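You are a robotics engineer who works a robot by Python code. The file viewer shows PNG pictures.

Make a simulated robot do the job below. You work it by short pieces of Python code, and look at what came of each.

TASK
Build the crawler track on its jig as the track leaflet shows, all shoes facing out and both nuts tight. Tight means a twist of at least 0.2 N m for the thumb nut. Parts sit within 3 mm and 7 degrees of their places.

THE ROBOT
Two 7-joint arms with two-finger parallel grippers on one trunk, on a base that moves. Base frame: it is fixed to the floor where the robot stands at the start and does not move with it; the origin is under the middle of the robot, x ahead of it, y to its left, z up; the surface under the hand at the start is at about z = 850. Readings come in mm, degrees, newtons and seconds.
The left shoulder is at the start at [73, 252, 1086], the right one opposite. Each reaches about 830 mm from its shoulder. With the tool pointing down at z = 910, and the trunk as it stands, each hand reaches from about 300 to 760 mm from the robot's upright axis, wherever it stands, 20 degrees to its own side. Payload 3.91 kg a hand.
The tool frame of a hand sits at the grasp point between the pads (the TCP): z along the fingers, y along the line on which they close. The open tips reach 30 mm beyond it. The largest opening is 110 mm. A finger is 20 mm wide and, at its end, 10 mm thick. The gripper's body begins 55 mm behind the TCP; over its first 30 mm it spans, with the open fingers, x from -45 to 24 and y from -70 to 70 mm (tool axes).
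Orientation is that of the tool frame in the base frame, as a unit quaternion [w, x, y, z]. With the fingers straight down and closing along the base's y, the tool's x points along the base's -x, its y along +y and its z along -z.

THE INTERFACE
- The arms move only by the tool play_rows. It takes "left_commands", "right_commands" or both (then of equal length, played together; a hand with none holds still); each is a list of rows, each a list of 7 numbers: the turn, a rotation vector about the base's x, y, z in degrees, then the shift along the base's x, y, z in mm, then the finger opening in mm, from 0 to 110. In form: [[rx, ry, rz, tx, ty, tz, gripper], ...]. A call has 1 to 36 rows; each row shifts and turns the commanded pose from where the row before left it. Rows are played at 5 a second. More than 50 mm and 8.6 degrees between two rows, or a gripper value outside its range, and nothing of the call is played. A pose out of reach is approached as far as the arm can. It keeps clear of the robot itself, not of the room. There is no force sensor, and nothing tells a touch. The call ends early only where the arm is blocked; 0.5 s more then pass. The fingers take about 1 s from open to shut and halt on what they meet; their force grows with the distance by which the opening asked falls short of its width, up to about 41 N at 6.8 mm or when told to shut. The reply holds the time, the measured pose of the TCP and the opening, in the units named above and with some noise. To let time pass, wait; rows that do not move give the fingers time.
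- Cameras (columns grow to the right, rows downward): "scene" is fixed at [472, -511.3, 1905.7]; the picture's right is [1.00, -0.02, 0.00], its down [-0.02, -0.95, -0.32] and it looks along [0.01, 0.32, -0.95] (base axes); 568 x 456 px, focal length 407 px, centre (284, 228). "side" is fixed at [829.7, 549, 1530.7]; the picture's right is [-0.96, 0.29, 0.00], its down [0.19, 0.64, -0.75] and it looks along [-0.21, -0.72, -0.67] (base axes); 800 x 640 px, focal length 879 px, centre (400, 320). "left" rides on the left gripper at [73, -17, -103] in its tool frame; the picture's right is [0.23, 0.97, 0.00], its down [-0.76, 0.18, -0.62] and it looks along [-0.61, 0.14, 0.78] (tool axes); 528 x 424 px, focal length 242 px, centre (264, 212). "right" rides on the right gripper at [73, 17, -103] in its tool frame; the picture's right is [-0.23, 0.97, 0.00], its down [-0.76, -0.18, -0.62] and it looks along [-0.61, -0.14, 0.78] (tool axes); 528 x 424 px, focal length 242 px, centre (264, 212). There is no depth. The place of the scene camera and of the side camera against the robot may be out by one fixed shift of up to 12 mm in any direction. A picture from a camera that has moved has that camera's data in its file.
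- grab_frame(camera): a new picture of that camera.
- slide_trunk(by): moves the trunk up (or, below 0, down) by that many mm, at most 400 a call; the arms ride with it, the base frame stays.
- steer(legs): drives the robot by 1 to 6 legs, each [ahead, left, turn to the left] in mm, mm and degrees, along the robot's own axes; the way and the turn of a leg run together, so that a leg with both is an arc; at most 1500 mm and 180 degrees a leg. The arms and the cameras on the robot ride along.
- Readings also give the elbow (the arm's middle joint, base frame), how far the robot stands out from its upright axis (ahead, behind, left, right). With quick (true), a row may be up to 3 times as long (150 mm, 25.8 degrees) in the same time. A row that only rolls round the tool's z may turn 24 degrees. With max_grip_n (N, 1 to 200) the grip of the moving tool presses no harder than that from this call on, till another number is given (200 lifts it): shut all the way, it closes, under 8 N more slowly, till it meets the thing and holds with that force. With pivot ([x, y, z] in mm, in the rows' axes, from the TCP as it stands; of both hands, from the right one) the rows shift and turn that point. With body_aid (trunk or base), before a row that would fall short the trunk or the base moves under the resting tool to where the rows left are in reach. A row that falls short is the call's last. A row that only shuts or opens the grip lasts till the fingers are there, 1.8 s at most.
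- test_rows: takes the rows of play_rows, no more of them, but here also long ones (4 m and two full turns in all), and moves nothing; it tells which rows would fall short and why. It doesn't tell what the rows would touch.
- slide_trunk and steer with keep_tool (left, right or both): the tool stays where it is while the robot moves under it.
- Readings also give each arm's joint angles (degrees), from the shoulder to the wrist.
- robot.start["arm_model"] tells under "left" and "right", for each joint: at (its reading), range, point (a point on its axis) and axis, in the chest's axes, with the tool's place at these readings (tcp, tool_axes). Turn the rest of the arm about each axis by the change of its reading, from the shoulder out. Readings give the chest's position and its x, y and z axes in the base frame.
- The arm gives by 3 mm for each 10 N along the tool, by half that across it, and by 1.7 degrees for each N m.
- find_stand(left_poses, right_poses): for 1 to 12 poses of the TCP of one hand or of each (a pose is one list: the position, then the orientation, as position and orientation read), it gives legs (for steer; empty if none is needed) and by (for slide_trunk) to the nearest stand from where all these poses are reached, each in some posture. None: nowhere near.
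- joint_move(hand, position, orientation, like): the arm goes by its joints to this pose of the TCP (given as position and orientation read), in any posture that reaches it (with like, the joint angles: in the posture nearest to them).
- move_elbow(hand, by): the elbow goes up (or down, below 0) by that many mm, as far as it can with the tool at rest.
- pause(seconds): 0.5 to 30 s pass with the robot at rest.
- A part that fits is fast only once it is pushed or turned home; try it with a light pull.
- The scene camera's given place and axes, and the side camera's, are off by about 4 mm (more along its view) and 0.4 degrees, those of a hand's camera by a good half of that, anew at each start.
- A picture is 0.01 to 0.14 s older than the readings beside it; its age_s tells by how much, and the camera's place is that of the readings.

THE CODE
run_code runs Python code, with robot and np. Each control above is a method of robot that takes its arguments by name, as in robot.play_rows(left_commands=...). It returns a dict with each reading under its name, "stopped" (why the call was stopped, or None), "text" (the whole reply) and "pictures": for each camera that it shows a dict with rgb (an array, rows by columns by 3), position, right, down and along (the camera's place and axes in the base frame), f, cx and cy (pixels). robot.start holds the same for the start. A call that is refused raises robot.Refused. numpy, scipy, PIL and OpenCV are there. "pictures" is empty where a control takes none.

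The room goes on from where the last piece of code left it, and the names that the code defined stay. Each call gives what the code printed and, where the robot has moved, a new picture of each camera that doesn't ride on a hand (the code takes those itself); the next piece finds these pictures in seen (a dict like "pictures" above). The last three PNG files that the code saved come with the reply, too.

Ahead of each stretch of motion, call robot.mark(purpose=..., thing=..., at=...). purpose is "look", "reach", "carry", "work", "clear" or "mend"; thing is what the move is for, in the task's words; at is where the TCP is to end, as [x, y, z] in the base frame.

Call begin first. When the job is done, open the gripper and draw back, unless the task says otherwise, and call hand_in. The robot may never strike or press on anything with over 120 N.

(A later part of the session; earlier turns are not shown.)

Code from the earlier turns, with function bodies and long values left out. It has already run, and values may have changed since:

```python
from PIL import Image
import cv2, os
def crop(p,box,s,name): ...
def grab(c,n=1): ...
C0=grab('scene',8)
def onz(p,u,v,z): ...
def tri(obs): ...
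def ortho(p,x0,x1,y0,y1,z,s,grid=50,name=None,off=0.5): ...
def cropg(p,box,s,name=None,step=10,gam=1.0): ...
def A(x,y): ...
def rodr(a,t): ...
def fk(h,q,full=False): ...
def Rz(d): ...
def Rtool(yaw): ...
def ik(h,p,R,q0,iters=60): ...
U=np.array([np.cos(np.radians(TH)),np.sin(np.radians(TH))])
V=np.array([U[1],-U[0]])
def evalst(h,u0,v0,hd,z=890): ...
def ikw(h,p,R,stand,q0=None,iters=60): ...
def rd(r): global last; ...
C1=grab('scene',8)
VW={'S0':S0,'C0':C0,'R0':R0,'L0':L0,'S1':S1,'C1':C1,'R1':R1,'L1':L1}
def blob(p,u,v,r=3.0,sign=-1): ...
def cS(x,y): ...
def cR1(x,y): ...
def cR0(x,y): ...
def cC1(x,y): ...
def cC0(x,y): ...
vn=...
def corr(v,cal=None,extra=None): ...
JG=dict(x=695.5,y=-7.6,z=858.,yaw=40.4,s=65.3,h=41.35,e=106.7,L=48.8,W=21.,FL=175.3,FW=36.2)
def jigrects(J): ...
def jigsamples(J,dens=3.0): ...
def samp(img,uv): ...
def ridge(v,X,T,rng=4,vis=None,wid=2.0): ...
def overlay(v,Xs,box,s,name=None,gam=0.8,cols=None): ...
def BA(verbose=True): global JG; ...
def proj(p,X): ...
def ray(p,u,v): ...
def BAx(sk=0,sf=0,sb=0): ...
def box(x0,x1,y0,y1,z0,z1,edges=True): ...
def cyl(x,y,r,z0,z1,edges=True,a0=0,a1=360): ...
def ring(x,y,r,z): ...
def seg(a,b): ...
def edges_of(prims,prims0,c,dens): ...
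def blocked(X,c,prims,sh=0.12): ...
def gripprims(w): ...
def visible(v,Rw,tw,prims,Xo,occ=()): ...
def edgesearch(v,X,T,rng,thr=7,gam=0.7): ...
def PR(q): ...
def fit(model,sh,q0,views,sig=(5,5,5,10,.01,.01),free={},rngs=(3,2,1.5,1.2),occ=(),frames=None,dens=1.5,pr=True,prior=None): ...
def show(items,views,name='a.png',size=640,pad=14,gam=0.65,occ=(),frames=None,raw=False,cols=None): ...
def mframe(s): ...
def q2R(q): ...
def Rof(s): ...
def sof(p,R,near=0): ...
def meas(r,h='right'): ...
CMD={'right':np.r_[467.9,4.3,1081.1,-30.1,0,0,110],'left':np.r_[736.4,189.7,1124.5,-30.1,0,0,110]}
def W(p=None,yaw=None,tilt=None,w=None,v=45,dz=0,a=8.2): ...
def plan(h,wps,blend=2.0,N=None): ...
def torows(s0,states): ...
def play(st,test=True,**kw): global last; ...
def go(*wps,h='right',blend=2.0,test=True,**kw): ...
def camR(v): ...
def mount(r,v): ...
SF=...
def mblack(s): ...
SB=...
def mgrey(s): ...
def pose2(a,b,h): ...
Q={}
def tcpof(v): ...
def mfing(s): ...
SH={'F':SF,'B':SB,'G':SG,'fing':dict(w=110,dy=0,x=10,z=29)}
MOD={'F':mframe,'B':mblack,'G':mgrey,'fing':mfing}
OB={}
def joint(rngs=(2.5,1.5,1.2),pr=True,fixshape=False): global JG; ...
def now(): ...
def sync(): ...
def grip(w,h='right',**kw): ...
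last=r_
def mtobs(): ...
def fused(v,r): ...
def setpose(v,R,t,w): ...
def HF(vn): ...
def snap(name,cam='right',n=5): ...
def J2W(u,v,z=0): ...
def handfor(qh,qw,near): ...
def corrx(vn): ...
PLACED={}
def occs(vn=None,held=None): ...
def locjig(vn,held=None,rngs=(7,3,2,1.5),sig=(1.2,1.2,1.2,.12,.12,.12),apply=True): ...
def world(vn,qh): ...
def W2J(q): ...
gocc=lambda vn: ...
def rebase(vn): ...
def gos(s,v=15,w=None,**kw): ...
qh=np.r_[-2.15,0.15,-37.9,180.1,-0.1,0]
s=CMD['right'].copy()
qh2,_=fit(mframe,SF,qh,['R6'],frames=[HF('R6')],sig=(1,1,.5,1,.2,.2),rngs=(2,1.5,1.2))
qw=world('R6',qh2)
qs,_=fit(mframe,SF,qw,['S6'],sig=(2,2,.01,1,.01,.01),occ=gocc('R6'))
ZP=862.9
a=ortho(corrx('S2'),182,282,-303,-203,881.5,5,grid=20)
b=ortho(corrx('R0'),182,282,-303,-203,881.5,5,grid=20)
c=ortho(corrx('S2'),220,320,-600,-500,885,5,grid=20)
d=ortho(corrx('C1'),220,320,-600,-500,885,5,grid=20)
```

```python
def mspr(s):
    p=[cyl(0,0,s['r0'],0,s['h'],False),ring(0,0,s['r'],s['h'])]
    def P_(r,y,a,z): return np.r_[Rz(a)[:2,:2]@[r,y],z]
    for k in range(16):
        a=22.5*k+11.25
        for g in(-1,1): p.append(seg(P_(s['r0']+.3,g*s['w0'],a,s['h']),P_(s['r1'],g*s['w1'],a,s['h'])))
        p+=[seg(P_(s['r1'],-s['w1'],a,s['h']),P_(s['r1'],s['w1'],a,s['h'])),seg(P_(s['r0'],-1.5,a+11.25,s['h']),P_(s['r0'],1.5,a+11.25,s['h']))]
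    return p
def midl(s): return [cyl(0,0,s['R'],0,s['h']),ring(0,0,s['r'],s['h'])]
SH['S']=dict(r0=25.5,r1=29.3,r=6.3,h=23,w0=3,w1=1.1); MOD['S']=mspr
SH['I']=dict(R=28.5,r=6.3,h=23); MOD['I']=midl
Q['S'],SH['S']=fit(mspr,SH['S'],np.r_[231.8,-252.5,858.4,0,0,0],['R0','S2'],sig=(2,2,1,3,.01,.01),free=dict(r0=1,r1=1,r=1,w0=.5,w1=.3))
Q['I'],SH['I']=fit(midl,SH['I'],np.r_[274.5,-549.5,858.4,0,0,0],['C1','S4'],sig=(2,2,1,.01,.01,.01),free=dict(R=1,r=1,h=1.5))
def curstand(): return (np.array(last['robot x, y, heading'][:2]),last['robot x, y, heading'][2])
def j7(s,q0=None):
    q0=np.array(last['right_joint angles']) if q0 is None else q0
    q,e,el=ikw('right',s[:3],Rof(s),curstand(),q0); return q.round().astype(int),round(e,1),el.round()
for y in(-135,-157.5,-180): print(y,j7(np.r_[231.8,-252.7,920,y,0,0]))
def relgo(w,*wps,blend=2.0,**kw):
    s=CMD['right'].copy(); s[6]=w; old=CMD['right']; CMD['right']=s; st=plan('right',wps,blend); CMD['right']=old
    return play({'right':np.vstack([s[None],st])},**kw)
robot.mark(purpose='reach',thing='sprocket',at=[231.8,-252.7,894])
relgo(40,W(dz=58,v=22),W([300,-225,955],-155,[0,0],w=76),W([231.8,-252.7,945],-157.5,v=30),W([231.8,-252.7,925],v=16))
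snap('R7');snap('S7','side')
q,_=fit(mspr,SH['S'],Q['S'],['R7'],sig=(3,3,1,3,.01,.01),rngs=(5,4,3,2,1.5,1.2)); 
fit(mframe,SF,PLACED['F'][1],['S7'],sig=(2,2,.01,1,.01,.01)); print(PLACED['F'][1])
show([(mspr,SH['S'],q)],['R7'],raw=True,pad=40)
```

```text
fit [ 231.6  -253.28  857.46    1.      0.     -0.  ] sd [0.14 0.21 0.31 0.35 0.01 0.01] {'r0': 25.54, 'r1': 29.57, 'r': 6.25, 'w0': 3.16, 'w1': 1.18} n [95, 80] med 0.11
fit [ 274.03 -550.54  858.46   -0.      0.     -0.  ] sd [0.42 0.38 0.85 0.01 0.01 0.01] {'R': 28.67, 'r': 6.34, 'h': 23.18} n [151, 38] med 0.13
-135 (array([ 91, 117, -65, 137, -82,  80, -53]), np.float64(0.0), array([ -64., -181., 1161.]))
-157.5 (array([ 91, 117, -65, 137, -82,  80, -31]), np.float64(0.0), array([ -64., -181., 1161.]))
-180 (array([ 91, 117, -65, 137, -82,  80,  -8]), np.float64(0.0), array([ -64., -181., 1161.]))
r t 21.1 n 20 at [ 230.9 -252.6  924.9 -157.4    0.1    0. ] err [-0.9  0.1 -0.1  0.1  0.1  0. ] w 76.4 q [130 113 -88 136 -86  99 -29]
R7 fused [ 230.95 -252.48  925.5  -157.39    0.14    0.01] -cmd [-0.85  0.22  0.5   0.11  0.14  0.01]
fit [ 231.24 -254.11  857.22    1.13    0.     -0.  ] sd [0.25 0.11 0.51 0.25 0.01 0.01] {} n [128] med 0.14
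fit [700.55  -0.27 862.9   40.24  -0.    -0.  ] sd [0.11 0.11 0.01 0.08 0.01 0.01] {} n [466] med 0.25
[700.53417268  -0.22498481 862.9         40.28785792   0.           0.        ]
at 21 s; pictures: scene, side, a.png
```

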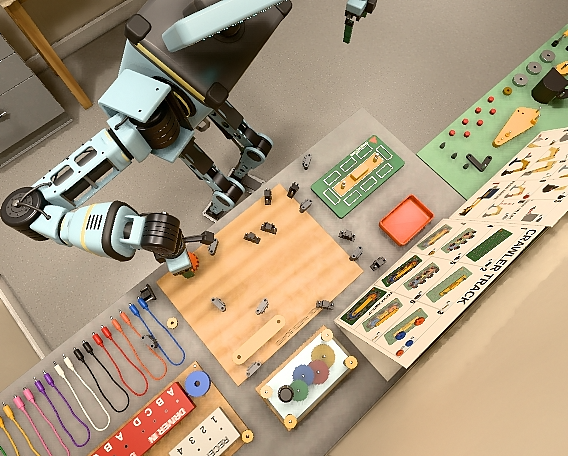

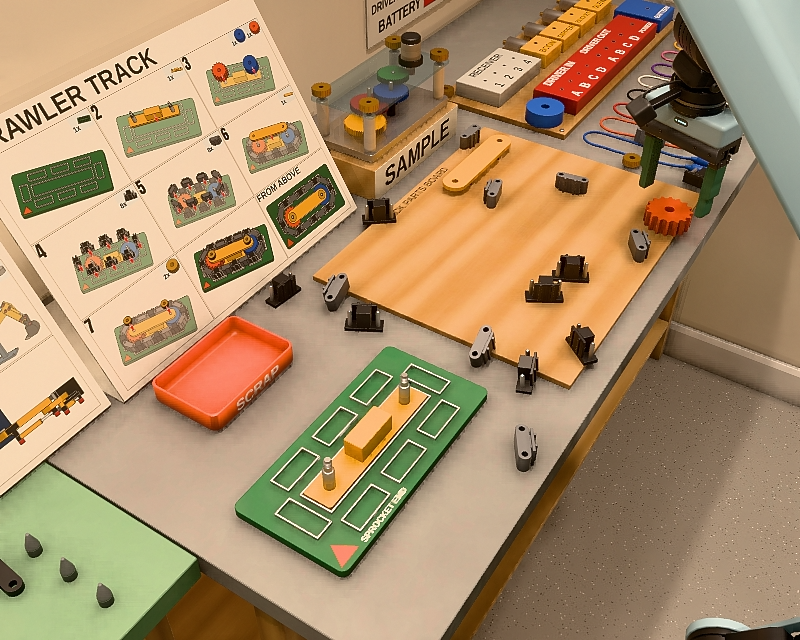

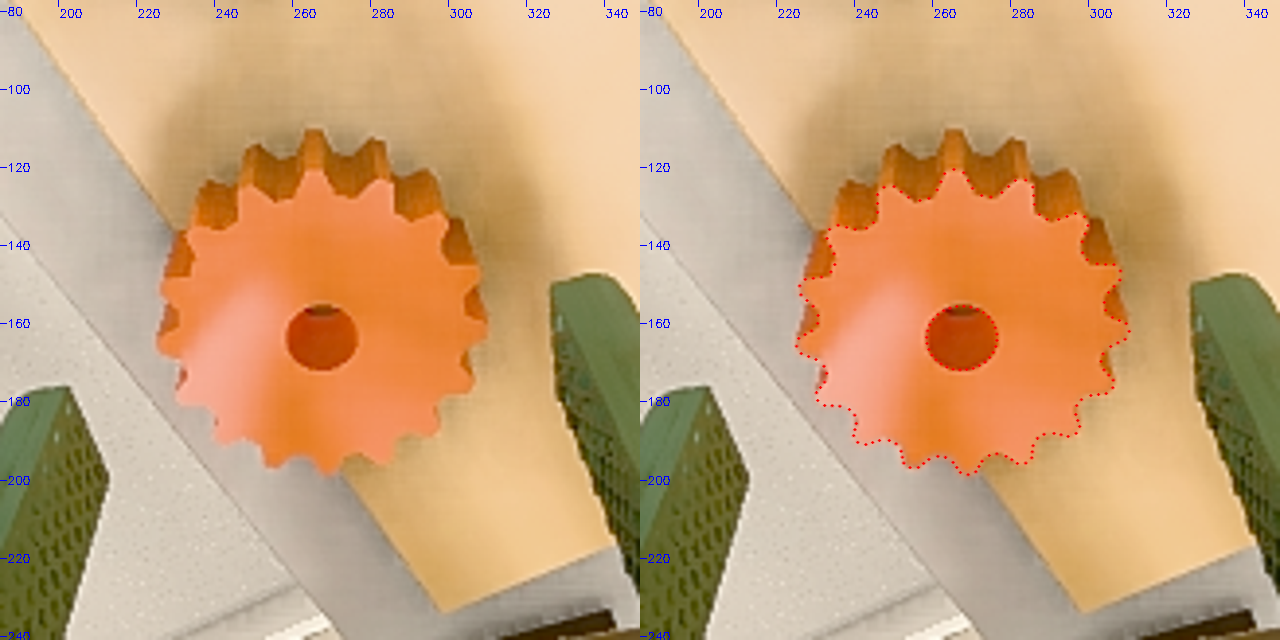

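```python
rebase('R7'); SH['S']['h']=22.0; q[2]+=1
go(W(np.r_[q[:2],912],-157.5+q[3],[0,0],w=72,v=14),W(np.r_[q[:2],894.5],v=14))
grip(0)
snap('R8')
qh,_=fit(mspr,SH['S'],np.r_[0,0,-36,0,0,0],['R8'],frames=[HF('R8')],sig=(2,1,1,3,.3,.5),rngs=(5,4,3,2,1.5,1.2))
show([(mspr,SH['S'],qh)],['R8'],frames=[HF('R8')],raw=True,pad=30)
```

```text
r t 22.3 n 5 at [ 231.4 -253.   894.5 -156.5   -0.4    0.3] err [ 0.2  1.1  0.  -0.1 -0.4  0.3] w 71.7 q [126 114 -93 137 -90  93 -30]
r t 23.4 n 1 at [ 231.4 -253.   894.6 -156.5   -0.4    0.3] err [ 0.2  1.1  0.1 -0.1 -0.4  0.3] w 55.7 q [126 114 -93 137 -90  93 -30]
R8 fused [ 231.31 -252.79  894.36 -156.44   -0.33    0.17] -cmd [ 0.08  1.32 -0.14 -0.07 -0.33  0.17]
fit [  0.59   0.1  -35.8    0.2   -0.03   0.13] sd [0.37 0.16 0.47 0.24 0.27 0.38] {} n [119] med 0.15
at 23 s; pictures: scene, side, a.png
```

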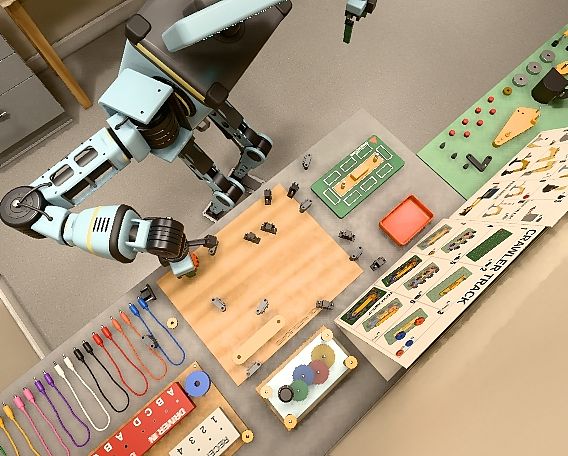

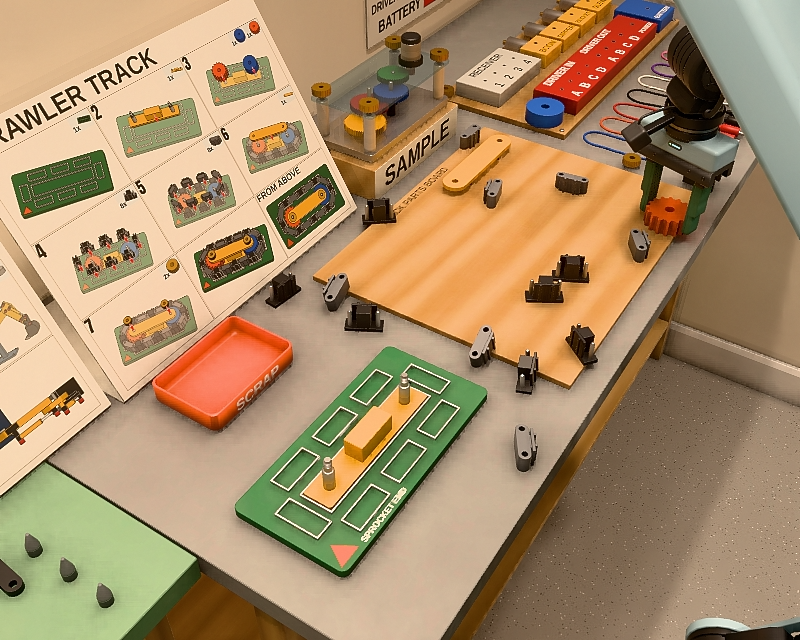

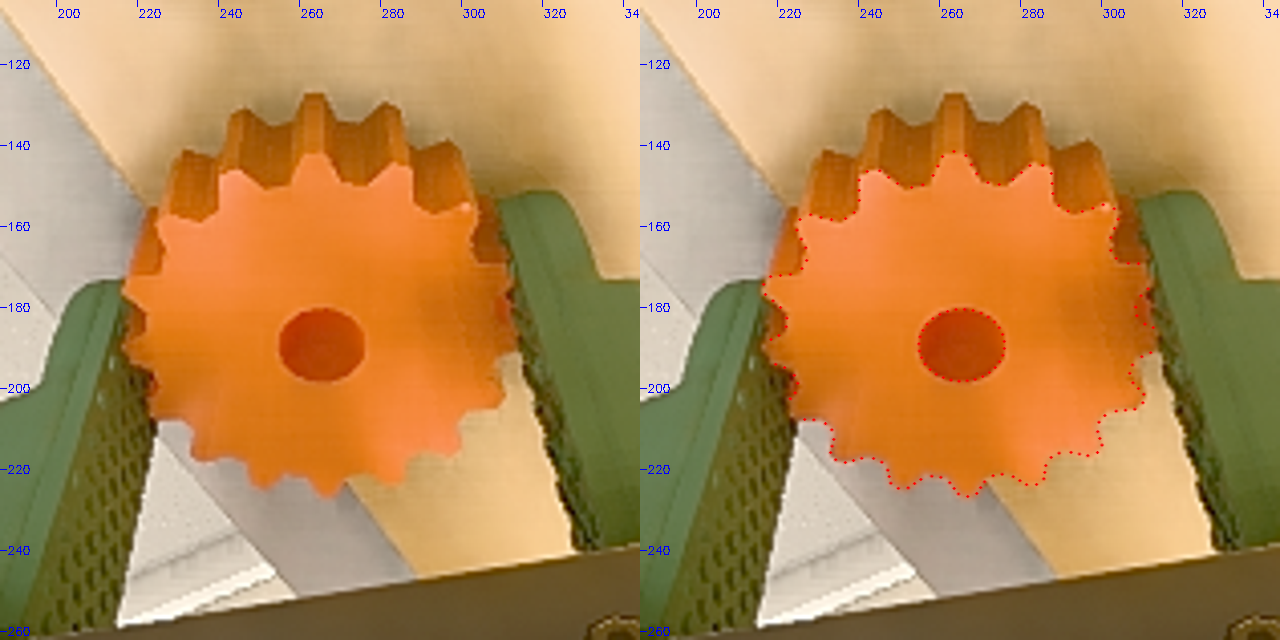

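```python
def gocc(vn): return [(VW[vn]['tcp'][0],VW[vn]['tcp'][1],gripprims(VW[vn]['tcp'][2])+[box(-45,45,-75,75,-400,-54),box(40,100,-10,45,-135,-75)])]
NV=[8]
def look(held=None,refit=(1,1,.3,1,.3,.3),side=True,pic=True,jig=True,pad=40):
    """pictures where the hand stands; hand located by the jig's lines; held part refitted"""
    global qh,qw,vn
    NV[0]+=1; vn=f'R{NV[0]}'; sn=f'S{NV[0]}'; snap(vn); snap(sn,'side')
    if jig: locjig(vn,(held,qh) if held else None)
    if held:
        if refit: qh,_=fit(MOD[held],SH[held],qh,[vn],frames=[HF(vn)],sig=refit,rngs=(2.5,1.5,1.2),occ=occs())
        qw=world(vn,qh); print('  part (hand cam) in jig',W2J(qw).round(2))
        if side:
            try:
                qs,_=fit(MOD[held],SH[held],qw,[sn],sig=(1.5,1.5,.01,1,.01,.01),occ=gocc(vn)+occs(),pr=False,rngs=(2,1.5,1.2)); print('  part (side cam) in jig',W2J(qs).round(2),'n',len(fit.ob[0][0]))
            except Exception as e: print('side',e)
        if pic: show([(MOD[held],SH[held],qw)],[vn,sn],occ=occs(),pad=pad,size=560)
    return vn
AX={'S':W2J(PLACED['F'][1])[:2]+[64,-0.09],'I':W2J(PLACED['F'][1])[:2]+[-64,0.09]}; print(AX)
tg=handfor(qh,np.r_[J2W(*AX['S'],912.5),-152,0,0],-150)
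robot.mark(purpose='carry',thing='sprocket',at=[float(tg[0]),float(tg[1]),903.])
go(W(dz=45,v=22),W([330,-195,962]),W(np.r_[tg[:2],964],tg[3],tg[4:6]),W(tg[:3],v=12))
look('S')
```

```text
{'S': array([64.  , -0.24]), 'I': array([-64.  ,  -0.06])}
r t 27.5 n 19 at [ 749.8   41.6  947.7 -152.3   -0.2    0.1] err [-0.1  0.  -0.6 -0.1 -0.2 -0. ] w 55.7 q [127   0 -90  65 -84  93   7]
R9 fused [ 749.65   41.64  947.78 -152.31   -0.16    0.09] -cmd [-0.25  0.06 -0.52 -0.11 -0.08 -0.01]
R9 locjig d [ 1.11  0.42 -0.22  0.01 -0.01  0.01] sd [0.18 0.19 0.34 0.12 0.11 0.09] n 97 med 0.05
   st [ 750.75   42.05  947.56 -152.3    -0.15    0.09] -cmd [ 0.86  0.48 -0.74 -0.09 -0.06 -0.02]
fit [  0.59   0.08 -35.76   0.23  -0.06   0.13] sd [0.21 0.14 0.25 0.23 0.27 0.26] {} n [120] med 0.16
  part (hand cam) in jig [ 64.95  -0.45 911.8  167.57  -0.04   0.  ]
  part (side cam) in jig [ 64.32  -1.04 911.8  167.46  -0.04   0.  ] n 23
at 28 s; pictures: scene, side, a.png
```

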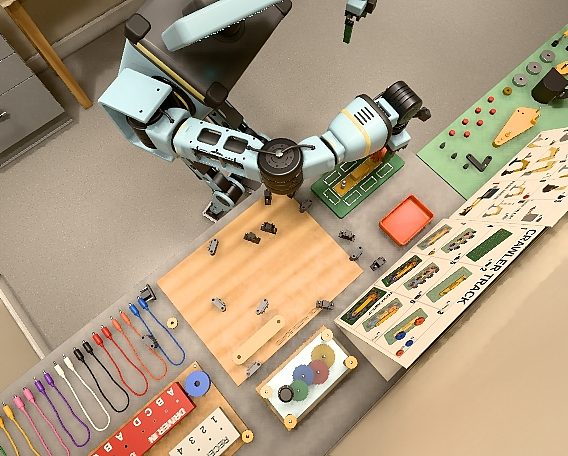

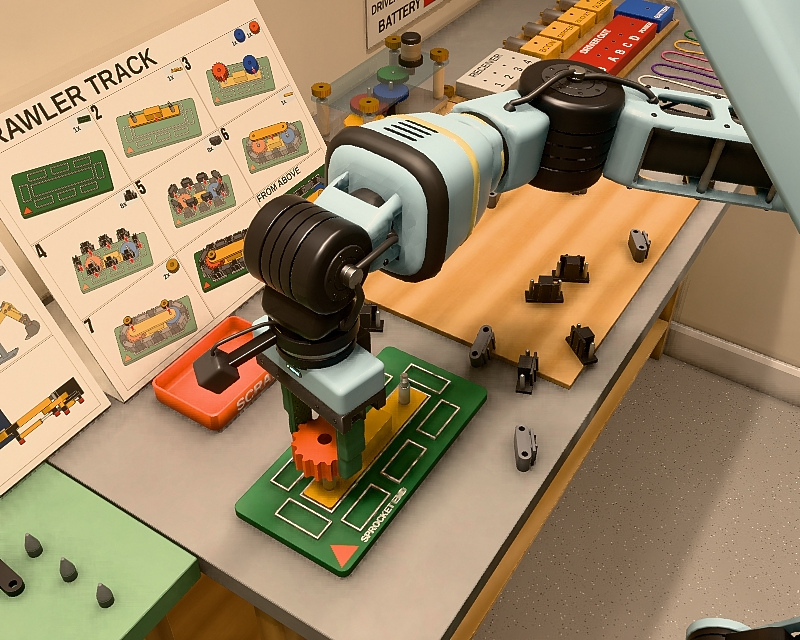

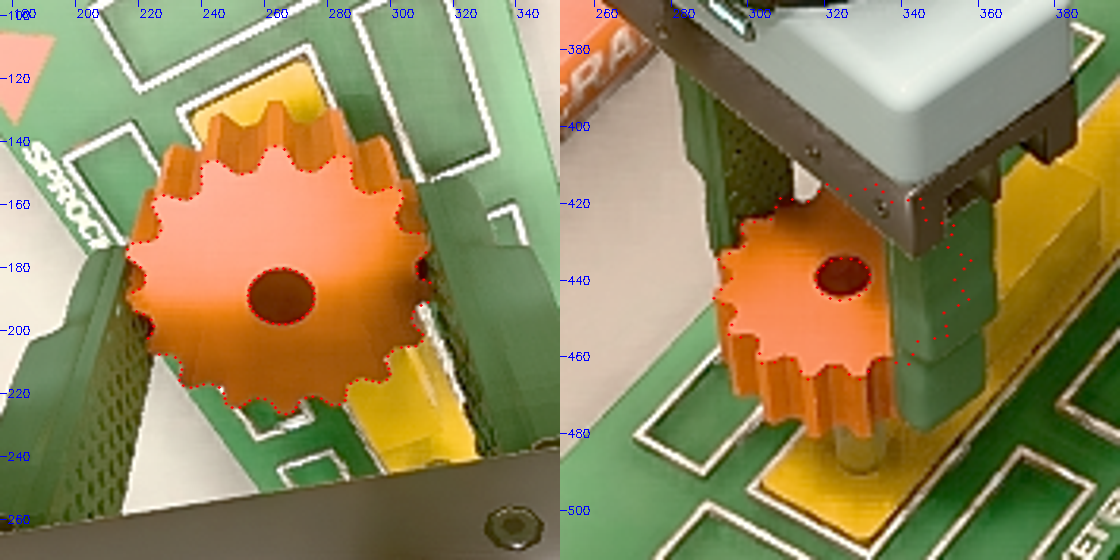

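```python
def aim(u,v,z,yaw=None):
    """hand state for the held part at jig (u,v), height z; yaw in jig axes"""
    y=qw[3] if yaw is None else JG['yaw']+yaw
    return handfor(qh,np.r_[J2W(u,v,z),y,0,0],CMD['right'][3])
rebase(vn); s=aim(*AX['S'],896)
go(W(s[:3]+[0,0,11],s[3],s[4:6],v=5),W(s[:3],v=7),blend=1.5)
look('S')
```

```text
r t 28.9 n 5 at [ 749.1   40.3  932.2 -152.3   -0.2    0.1] err [-0.8 -1.3  0.4 -0.  -0.1 -0. ] w 55.7 q [126   1 -90  66 -85  92   7]
R10 fused [ 749.32   41.15  932.12 -152.4    -0.21    0.11] -cmd [-0.58 -0.42  0.36 -0.1  -0.1   0.02]
R10 locjig d [0.12 0.39 0.33 0.03 0.   0.06] sd [0.16 0.16 0.31 0.12 0.11 0.08] n 91 med 0.06
   st [ 749.43   41.55  932.45 -152.34   -0.19    0.11] -cmd [-0.46 -0.02  0.69 -0.04 -0.08  0.02]
fit [  0.57   0.07 -35.71   0.21  -0.09   0.11] sd [0.21 0.14 0.25 0.22 0.27 0.26] {} n [120] med 0.15
  part (hand cam) in jig [ 63.61   0.02 896.73 167.51  -0.06   0.05]
  part (side cam) in jig [ 63.27  -0.38 896.73 167.41  -0.06   0.05] n 21
at 29 s; pictures: scene, side, a.png
```

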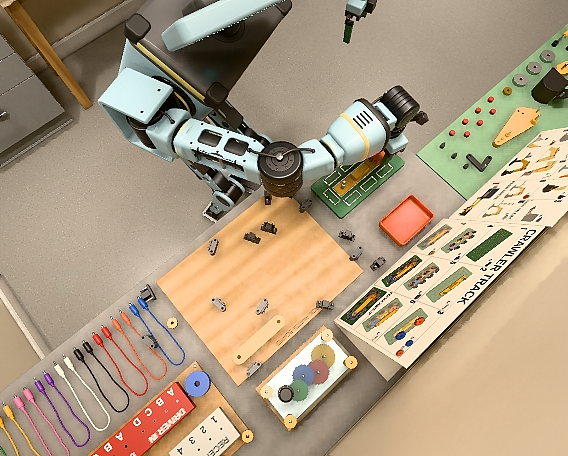

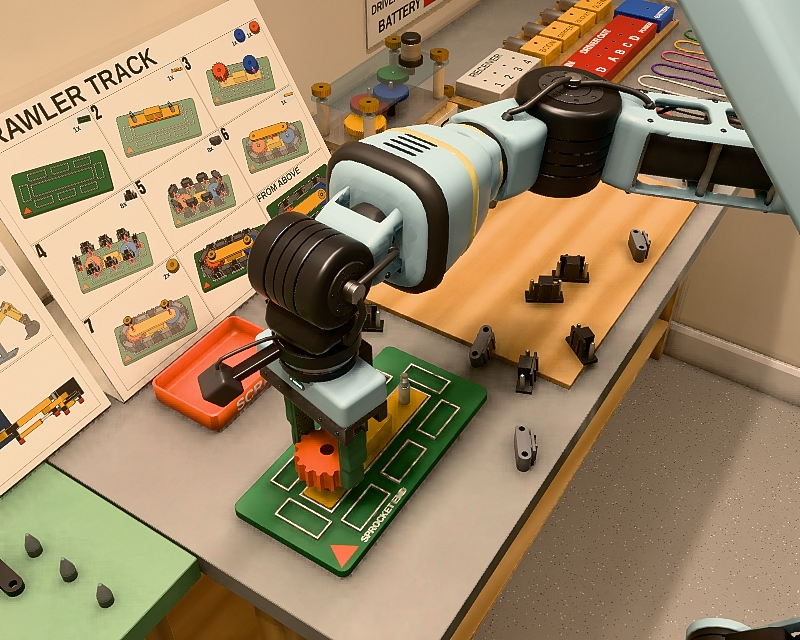

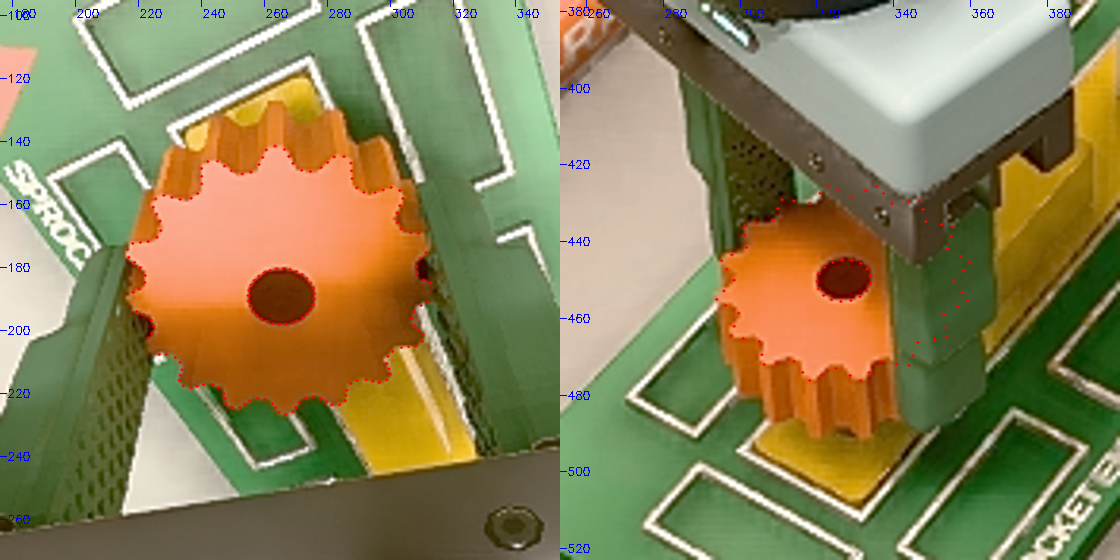

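```python
def lag(): return (meas(last)[2]+now()[2])/2-CMD['right'][2]
rebase(vn); s=aim(*AX['S'],885)
go(W(s[:3]+[0,0,9],s[3],s[4:6],v=3),W(s[:3],v=5),blend=1); L=lag(); print('lag',L)
if L<3:
    go(W(dz=-(885-867.4+2.5),v=8),blend=1.5); print('lag',lag())
look('S')
```

```text
r t 30.0 n 4 at [ 747.7   40.5  920.6 -152.3   -0.3    0.2] err [-2.2 -1.1 -0.1 -0.  -0.1  0.1] w 55.7 q [125   1 -91  66 -86  91   7]
lag -0.13572516528734013
r t 31.3 n 4 at [ 749.1   40.8  902.1 -152.3   -0.4    0. ] err [-0.8 -0.8  1.5 -0.  -0.2 -0. ] w 55.7 q [123   1 -92  66 -87  90   7]
lag 1.3192805528033205
R11 fused [ 749.58   40.96  901.99 -152.38   -0.28    0.09] -cmd [-0.29 -0.61  1.37 -0.05 -0.15  0.03]
R11 locjig d [-0.02  0.18  1.18  0.02  0.01  0.03] sd [0.1  0.11 0.25 0.12 0.11 0.08] n 79 med 0.05
   st [ 749.56   41.14  903.17 -152.36   -0.27    0.1 ] -cmd [-0.31 -0.43  2.56 -0.02 -0.14  0.04]
fit [  0.57   0.06 -35.63   0.18  -0.14   0.05] sd [0.21 0.15 0.25 0.24 0.27 0.26] {} n [101] med 0.19
  part (hand cam) in jig [ 63.41  -0.41 867.55 167.46  -0.12   0.12]
  part (side cam) in jig [ 63.36  -0.61 867.55 167.54  -0.12   0.12] n 21
at 31 s; pictures: scene, side, a.png
```

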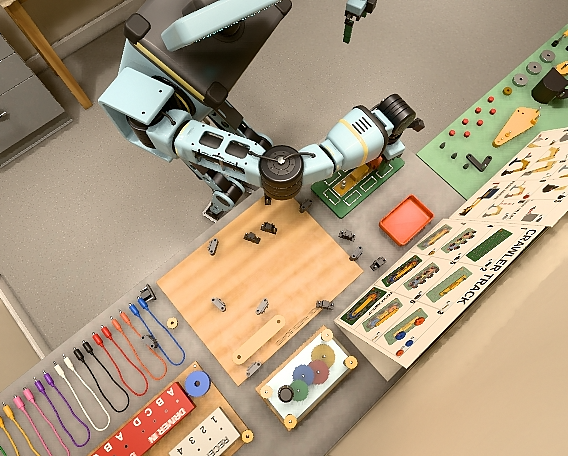

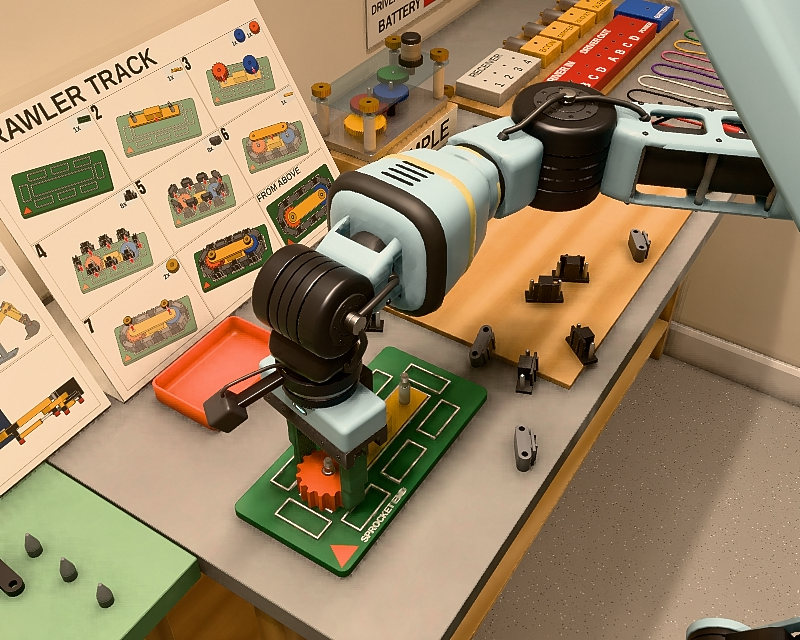

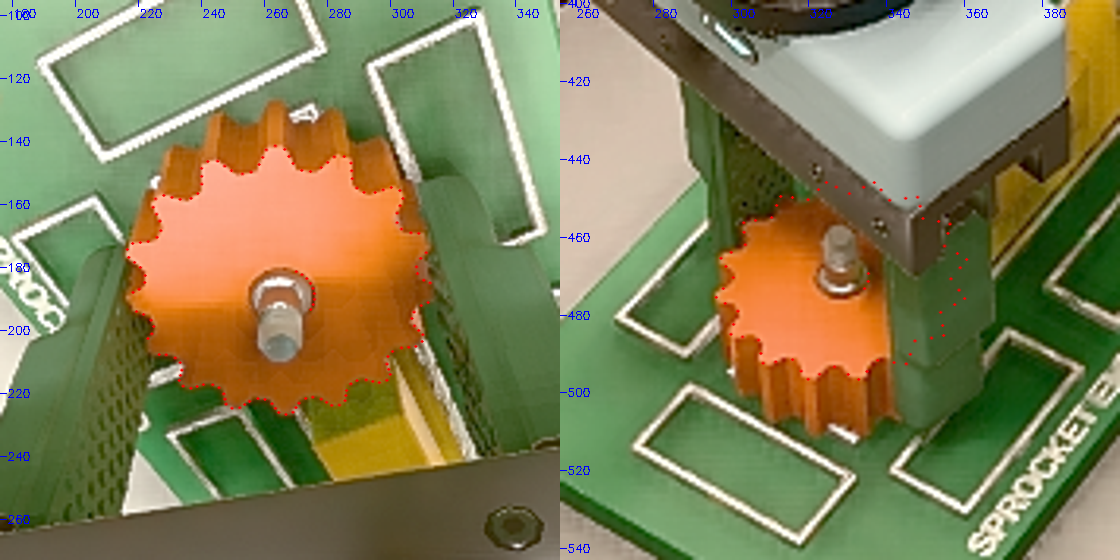

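```python
PLACED['S']=('S',qw.copy())
s7=corr(VW['S7']);c1=corr(C1)
for nm,a,b in[('nutFR',(439.5,51.5),cC0(612,1223)),('nutFL',(368.5,102),cC0(886,968)),('nutBL',(321,87),cC0(996,1090)),('N2',(430+113/7,20+476/7),(528/4.6*0+1139/4.6,230+949/4.6))]:
    X,e=tri([(s7,*a),(corr(C0),*b)]); print(nm,X.round(1),np.round(e,1).ravel(),'uv',(X[:2]@U).round(),(X[:2]@V).round())
for q in[(457.5,104.5),(375,176)]: X=onz(s7,*q,890); print('box corner',X.round(),(X[:2]@U).round(),(X[:2]@V).round())
for q in[(457.5,131),(375,200)]: X=onz(s7,*q,850.5); print('box foot',X.round(),(X[:2]@U).round(),(X[:2]@V).round())
for q in[(357,208),(122,402)]: X=onz(s7,*q,852); print('leaf foot',X.round(),(X[:2]@U).round(),(X[:2]@V).round())
X,e=tri([(s7,252,-3),(corr(C0),*cC0(1244,1118))]); print('leaf top',X.round(),e,(X[:2]@U).round(),(X[:2]@V).round())
rebase(vn)
robot.mark(purpose='reach',thing='idler wheel',at=[274,-550.5,895])
relgo(72,W(dz=50,v=22),W([640,-90,960]),W([300,-515,955],-139.6,[0,0],w=76),W([274,-550.5,945],v=30),W([274,-550.5,926],v=16))
look(jig=False)
q,_=fit(midl,SH['I'],Q['I'],[vn],sig=(3,3,.7,.01,.01,.01),rngs=(5,4,3,2,1.5,1.2))
show([(midl,SH['I'],q)],[vn],raw=True,pad=60)
```

```text
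nutFR [ 440.9 -565.5  983.5] [ 0. -0.  0.  0.] uv -31.0 716.0
nutFL [ 575.7 -450.9  983.7] [-0.1 -0.  -0.  -0. ] uv 146.0 717.0
nutBL [ 625.4 -508.6  983.9] [-0.4 -0.1 -0.3 -0.1] uv 147.0 793.0
N2 [ 393.3 -665.7  871.8] [-0.5  0.  -0.3 -0.1] uv -132.0 762.0
box corner [ 406. -577.  890.] -65.0 702.0
box corner [ 577. -423.  890.] 165.0 696.0
box foot [ 407. -568.  850.] -58.0 696.0
box foot [ 577. -425.  850.] 164.0 697.0
leaf foot [ 606. -411.  852.] 195.0 706.0
leaf foot [ 930. -139.  852.] 618.0 708.0
leaf top [ 704. -521. 1109.] [array([-3.3, -0.8]), array([-2.2, -0.5])] 198.0 853.0
r t 36.6 n 24 at [ 272.6 -551.1  923.5 -139.6    0.1   -0.1] err [-1.4 -0.6 -2.5 -0.   0.1 -0.1] w 75.2 q [122  78 -86  55 -93  95 -93]
R12 fused [ 272.15 -550.91  923.81 -139.59    0.2    -0.11] -cmd [-1.85 -0.41 -2.19  0.01  0.2  -0.11]
fit [ 275.07 -550.4   858.75   -0.     -0.      0.  ] sd [0.13 0.1  0.29 0.01 0.01 0.01] {} n [224] med 0.22
at 37 s; pictures: scene, side, a.png
```

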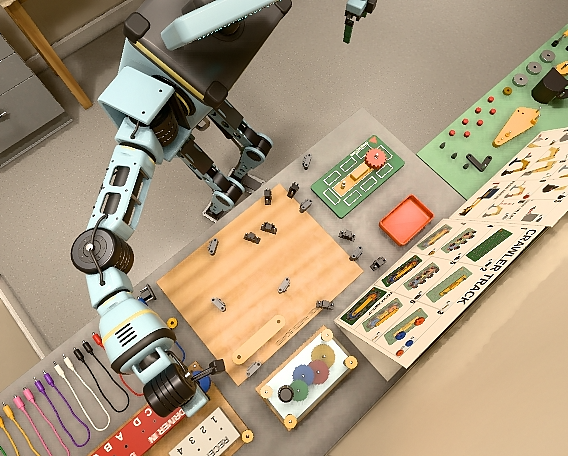

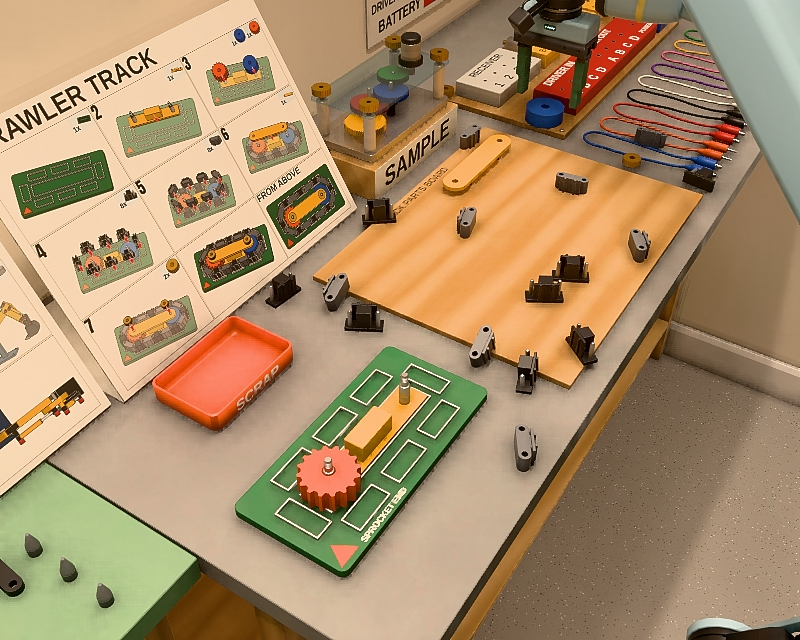

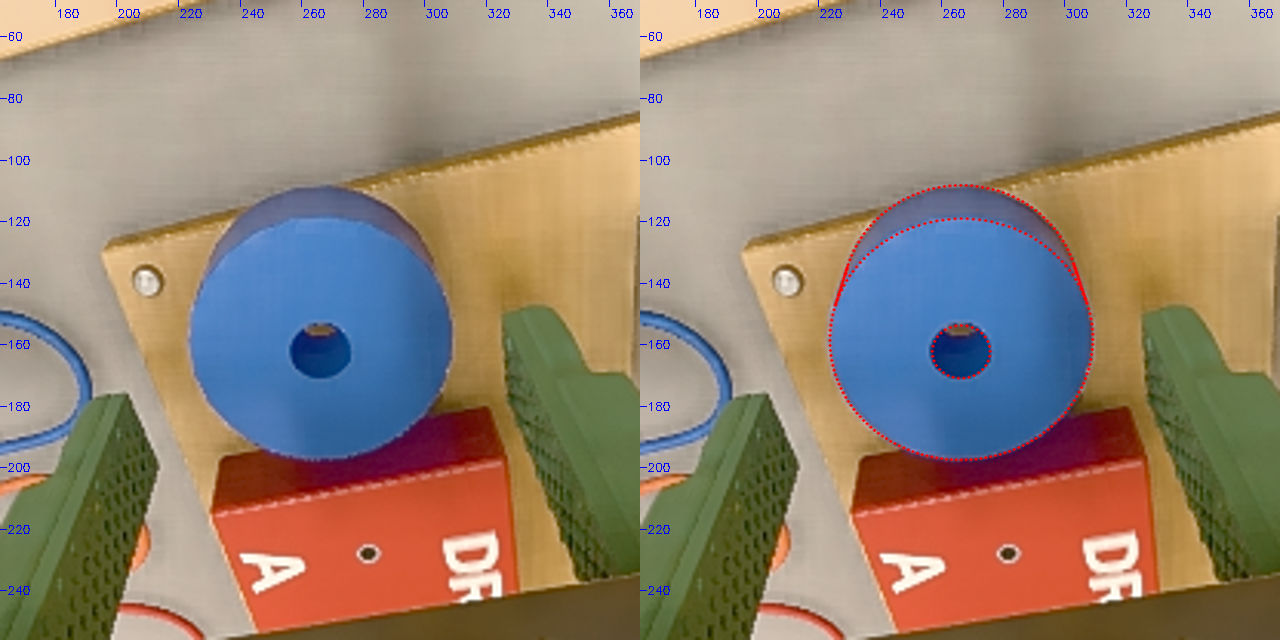

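```python
rebase(vn)
go(W(np.r_[q[:2],912],-139.6,[0,0],w=72,v=14),W(np.r_[q[:2],895],v=14))
grip(0)
look(jig=False)
SH['I']['h']=22.6
qh,_=fit(midl,SH['I'],np.r_[0,0,-36.3,0,0,0],[vn],frames=[HF(vn)],sig=(2,1,1,.01,.3,.5),rngs=(5,4,3,2,1.5,1.2))
assert 50<last['right_width']<60
tg=handfor(qh,np.r_[J2W(*AX['I'],912.5),-139.6,0,0],-140)
robot.mark(purpose='carry',thing='idler wheel',at=[float(tg[0]),float(tg[1]),903.])
go(W(dz=45,v=20),W([320,-470,962]),W(np.r_[tg[:2],964],tg[3],tg[4:6]),W(tg[:3],v=12))
look('I',refit=(1,1,.3,.01,.3,.3))
```

```text
r t 38.0 n 5 at [ 276.  -550.   895.3 -139.6    0.1   -0.1] err [ 0.9  0.4  0.3 -0.   0.1 -0.1] w 72.8 q [118  77 -87  55 -91  91 -92]
r t 39.0 n 1 at [ 276.5 -550.3  895.3 -139.5   -0.4   -0. ] err [ 1.4  0.1  0.3  0.1 -0.4 -0. ] w 56.6 q [118  78 -87  56 -91  90 -92]
R13 fused [ 276.55 -549.79  895.18 -139.58   -0.24    0.  ] -cmd [ 1.48  0.61  0.18  0.02 -0.24  0.  ]
fit [  1.83  -0.06 -36.01  -0.    -0.02  -0.27] sd [0.19 0.12 0.27 0.01 0.27 0.29] {} n [208] med 0.26
r t 43.3 n 20 at [ 653.4  -41.6  947.9 -139.8   -0.1    0.1] err [ 0.4 -1.  -0.6 -0.2 -0.3  0.3] w 56.6 q [127  24 -90  93 -84  93  -1]
R14 fused [ 653.72  -40.94  948.44 -139.64   -0.06    0.08] -cmd [ 0.71 -0.37 -0.08 -0.04 -0.23  0.29]
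R14 locjig d [0.11 0.17 0.13 0.01 0.01 0.03] sd [0.2  0.2  0.26 0.12 0.12 0.07] n 113 med 0.05
   st [ 653.83  -40.77  948.57 -139.61   -0.06    0.08] -cmd [ 0.82 -0.2   0.05 -0.01 -0.22  0.3 ]
fit [  1.8   -0.01 -36.1    0.    -0.01  -0.24] sd [0.16 0.11 0.2  0.01 0.27 0.24] {} n [195] med 0.25
  part (hand cam) in jig [ -63.7    -0.77  912.47 -179.98   -0.2     0.27]
  part (side cam) in jig [ -64.51   -1.53  912.47 -179.98   -0.2     0.27] n 87
at 43 s; pictures: scene, side, a.png
```

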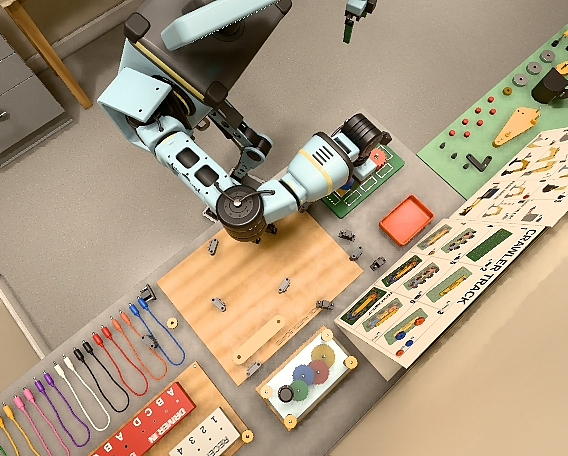

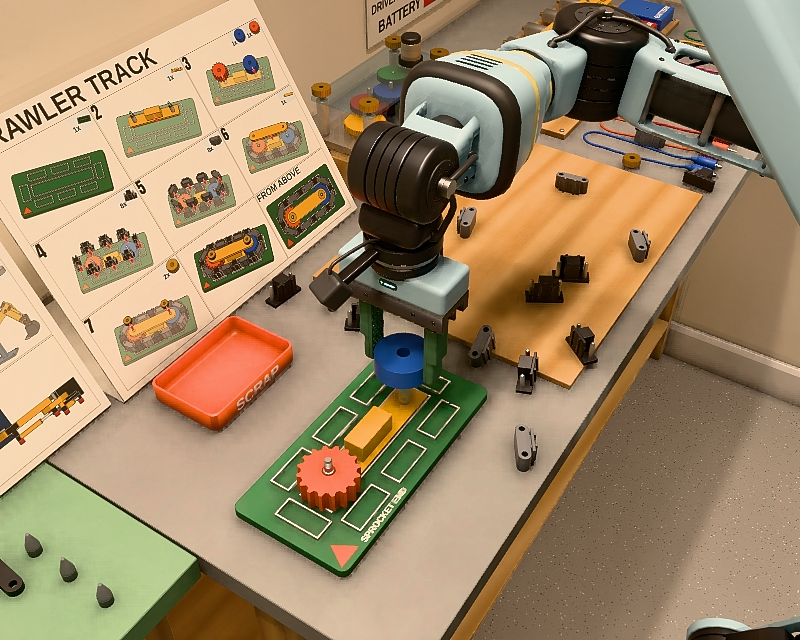

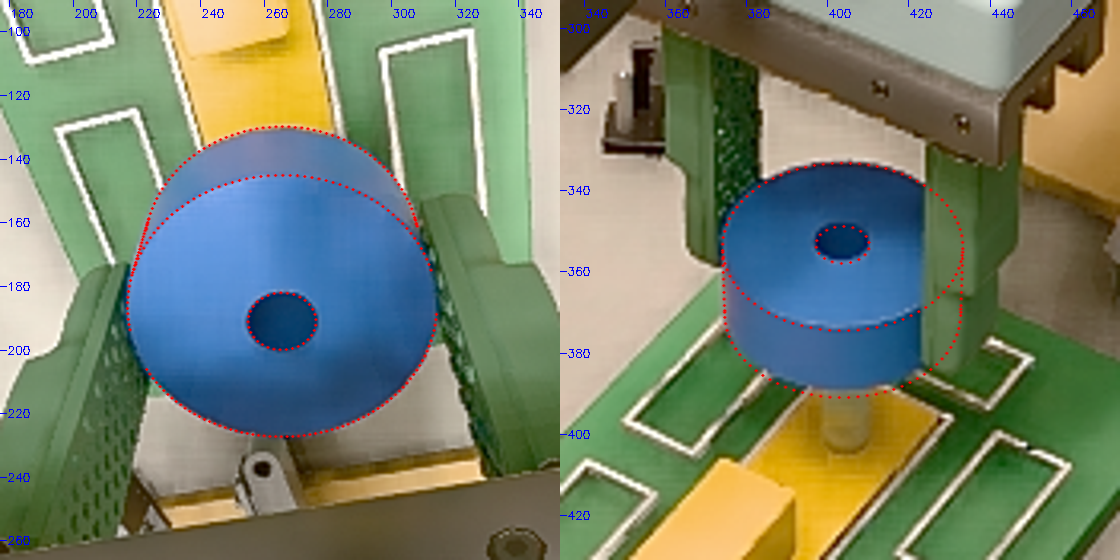

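```python
rebase(vn); s=aim(*AX['I'],896)
go(W(s[:3]+[0,0,11],s[3],s[4:6],v=5),W(s[:3],v=7),blend=1.5)
look('I',refit=(1,1,.3,.01,.3,.3),pic=False)
if np.linalg.norm(W2J(qw)[:2]-AX['I'])<1.5:
    rebase(vn); s=aim(*AX['I'],885)
    go(W(s[:3]+[0,0,9],s[3],s[4:6],v=3),W(s[:3],v=5),blend=1); L=lag(); print('lag',L)
    if L<3:
        go(W(dz=-(885-867.4+2.5),v=8),blend=1.5); print('lag',lag())
    look('I',refit=(1,1,.3,.01,.3,.3))
```

```text
r t 44.6 n 5 at [ 652.9  -40.7  933.6 -139.7   -0.1   -0.4] err [-0.1 -0.2  1.5 -0.  -0.2 -0.2] w 56.6 q [126  24 -90  94 -86  91   0]
R15 fused [ 652.94  -40.2   933.45 -139.64   -0.01   -0.36] -cmd [-0.03  0.35  1.34 -0.03 -0.16 -0.17]
R15 locjig d [ 0.69  0.5  -0.38  0.01 -0.    0.03] sd [0.17 0.17 0.23 0.11 0.12 0.07] n 110 med 0.06
   st [ 653.63  -39.7   933.07 -139.6     0.     -0.36] -cmd [ 0.66  0.85  0.96  0.01 -0.15 -0.17]
fit [  1.85  -0.01 -36.16   0.     0.    -0.2 ] sd [0.15 0.11 0.2  0.01 0.27 0.23] {} n [191] med 0.26
  part (hand cam) in jig [ -62.97    0.01  896.89 -179.97   -0.13   -0.21]
  part (side cam) in jig [ -63.11   -0.52  896.89 -179.97   -0.13   -0.21] n 86
r t 45.9 n 4 at [ 651.8  -42.9  919.3 -139.7    0.4   -0.5] err [-1.2 -2.4 -1.9 -0.   0.3 -0.3] w 56.6 q [125  25 -91  95 -86  90   0]
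lag -1.500028208013191
r t 46.9 n 4 at [ 652.   -42.4  903.  -139.8    0.3   -0.5] err [-1.  -1.9  1.9 -0.2  0.2 -0.3] w 56.6 q [123  25 -92  95 -88  88   0]
lag 2.1720549924892794
R16 fused [ 652.23  -42.06  903.23 -139.68    0.34   -0.51] -cmd [-0.8  -1.56  2.16 -0.08  0.2  -0.36]
R16 locjig d [ 0.22  0.95 -0.74  0.02  0.01  0.06] sd [0.12 0.11 0.17 0.11 0.11 0.07] n 107 med 0.06
   st [ 652.45  -41.11  902.48 -139.62    0.35   -0.5 ] -cmd [-0.58 -0.61  1.41 -0.02  0.22 -0.35]
fit [  1.75   0.04 -36.12   0.     0.    -0.19] sd [0.18 0.13 0.23 0.01 0.26 0.23] {} n [157] med 0.23
  part (hand cam) in jig [ -64.49   -0.23  866.35 -179.99    0.23   -0.36]
  part (side cam) in jig [ -64.6    -0.54  866.35 -179.99    0.23   -0.36] n 57
at 47 s; pictures: scene, side, a.png
```

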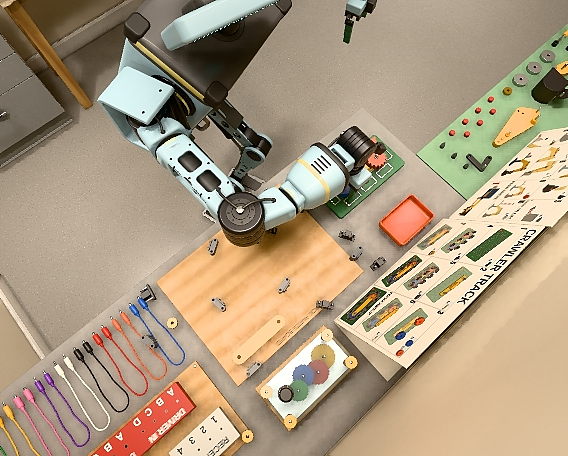

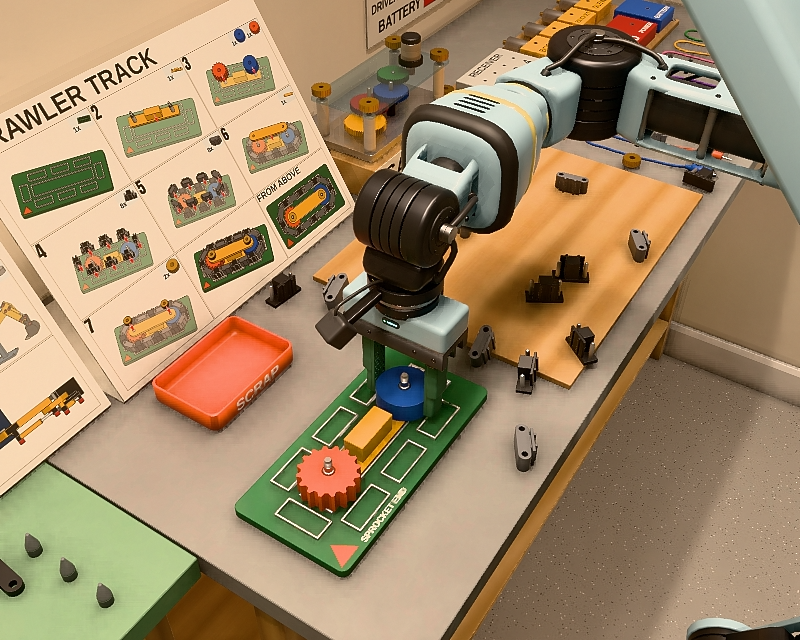

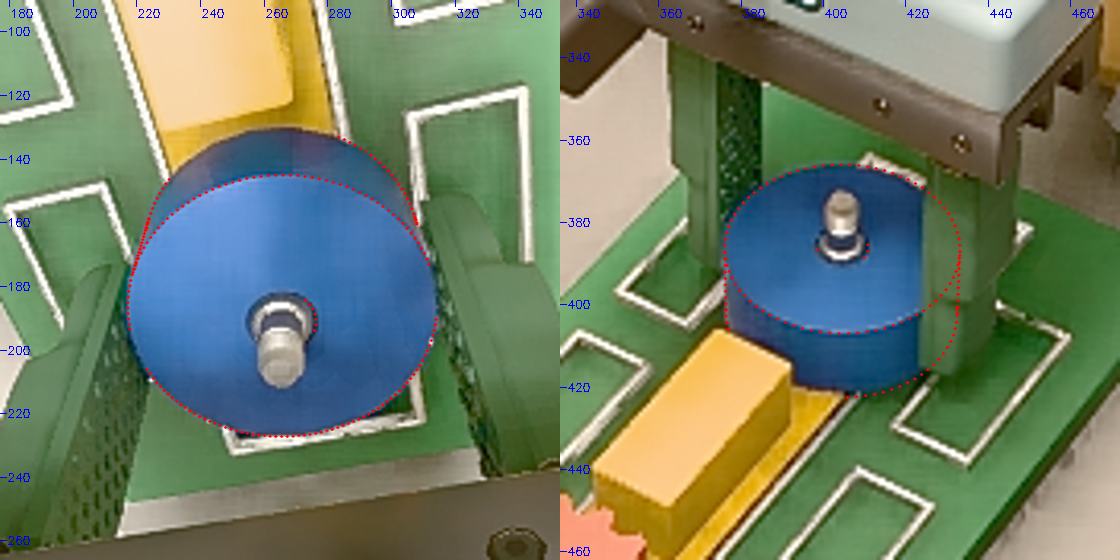

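```python
PLACED['I']=('I',np.r_[qw[:2],866.7,0,0,0])
s7=corr(VW['S7'])
a=tri([(s7,527.7,350.5),(corrx('R1'),252,160.3)]);b=tri([(s7,522.3,375.3),(corrx('R1'),274,154.3)]);print(a,b)
Q['B2']=pose2(a[0],b[0],26)
for k,(a,b,z) in {'B1':((592.7,343.3),(579,324.5),884.8),'B7':((366.7,206),(391.3,205),884.8),'B5':((349.3,311.3),(377.8,312),877),'B6':((290.2,273.3),(271,286.3),877)}.items(): Q[k]=pose2(onz(s7,*a,z),onz(s7,*b,z),26.3)
Q['B3']=OB['B3']['q'];Q['B4']=OB['B4']['q']
Q['B2'],_=fit(mblack,SB,Q['B2'],['S7','R1'],sig=(2,2,2,4,4,4))
Q['B1'],_=fit(mblack,SB,Q['B1'],['S7','R1','R0'],sig=(2,2,1,4,1,1))
Q['B7'],_=fit(mblack,SB,Q['B7'],['S7','R3b','R2'],sig=(2,2,2,4,4,4),rngs=(5,4,3,2,1.5,1.2))
Q['B5'],_=fit(mblack,SB,Q['B5'],['S7','C1'],sig=(2,2,.3,4,.01,.01))
Q['B6'],_=fit(mblack,SB,Q['B6'],['S7','C1'],sig=(2,2,.3,4,.01,.01))
ims=[]
for k,vs in[('B2',['S7','R1']),('B1',['S7','R1']),('B7',['S7','R3b']),('B5',['S7']),('B6',['S7'])]:
    for n in vs: show([(mblack,SB,Q[k])],[n],'t.png',size=360,pad=5); ims.append(np.array(Image.open('t.png')))
os.remove('t.png'); Image.fromarray(np.vstack([np.hstack(ims[:4]),np.hstack(ims[4:])])).save('a.png')
```

```text
(array([509.90472645, -59.09354157, 883.54718615]), [array([0.2, 0.2]), array([-0. ,  0.2])]) (array([526.39734704, -32.96609256, 876.66220411]), [array([0.1, 0.1]), array([-0. ,  0.1])])
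fit [514.26 -49.39 855.99  58.12  -8.75   9.84] sd [0.18 0.2  0.27 0.46 0.57 0.53] {} n [240, 394] med 0.23
fit [439.46 -65.68 858.62 -88.02   0.01   0.31] sd [0.13 0.16 0.18 0.36 0.44 0.39] {} n [245, 387, 359] med 0.27
fit [ 587.8  -362.95  858.95  170.4     5.07   -0.85] sd [0.18 0.36 0.36 0.67 0.65 0.49] {} n [234, 202, 104] med 0.36
fit [ 657.86 -178.63  850.66  159.79   -0.      0.  ] sd [0.14 0.29 0.24 0.78 0.01 0.01] {} n [241, 296] med 0.28
fit [ 736.34 -261.36  850.71   34.29   -0.     -0.  ] sd [0.16 0.32 0.24 0.74 0.01 0.01] {} n [242, 274] med 0.3
at 47 s; pictures: a.png
```

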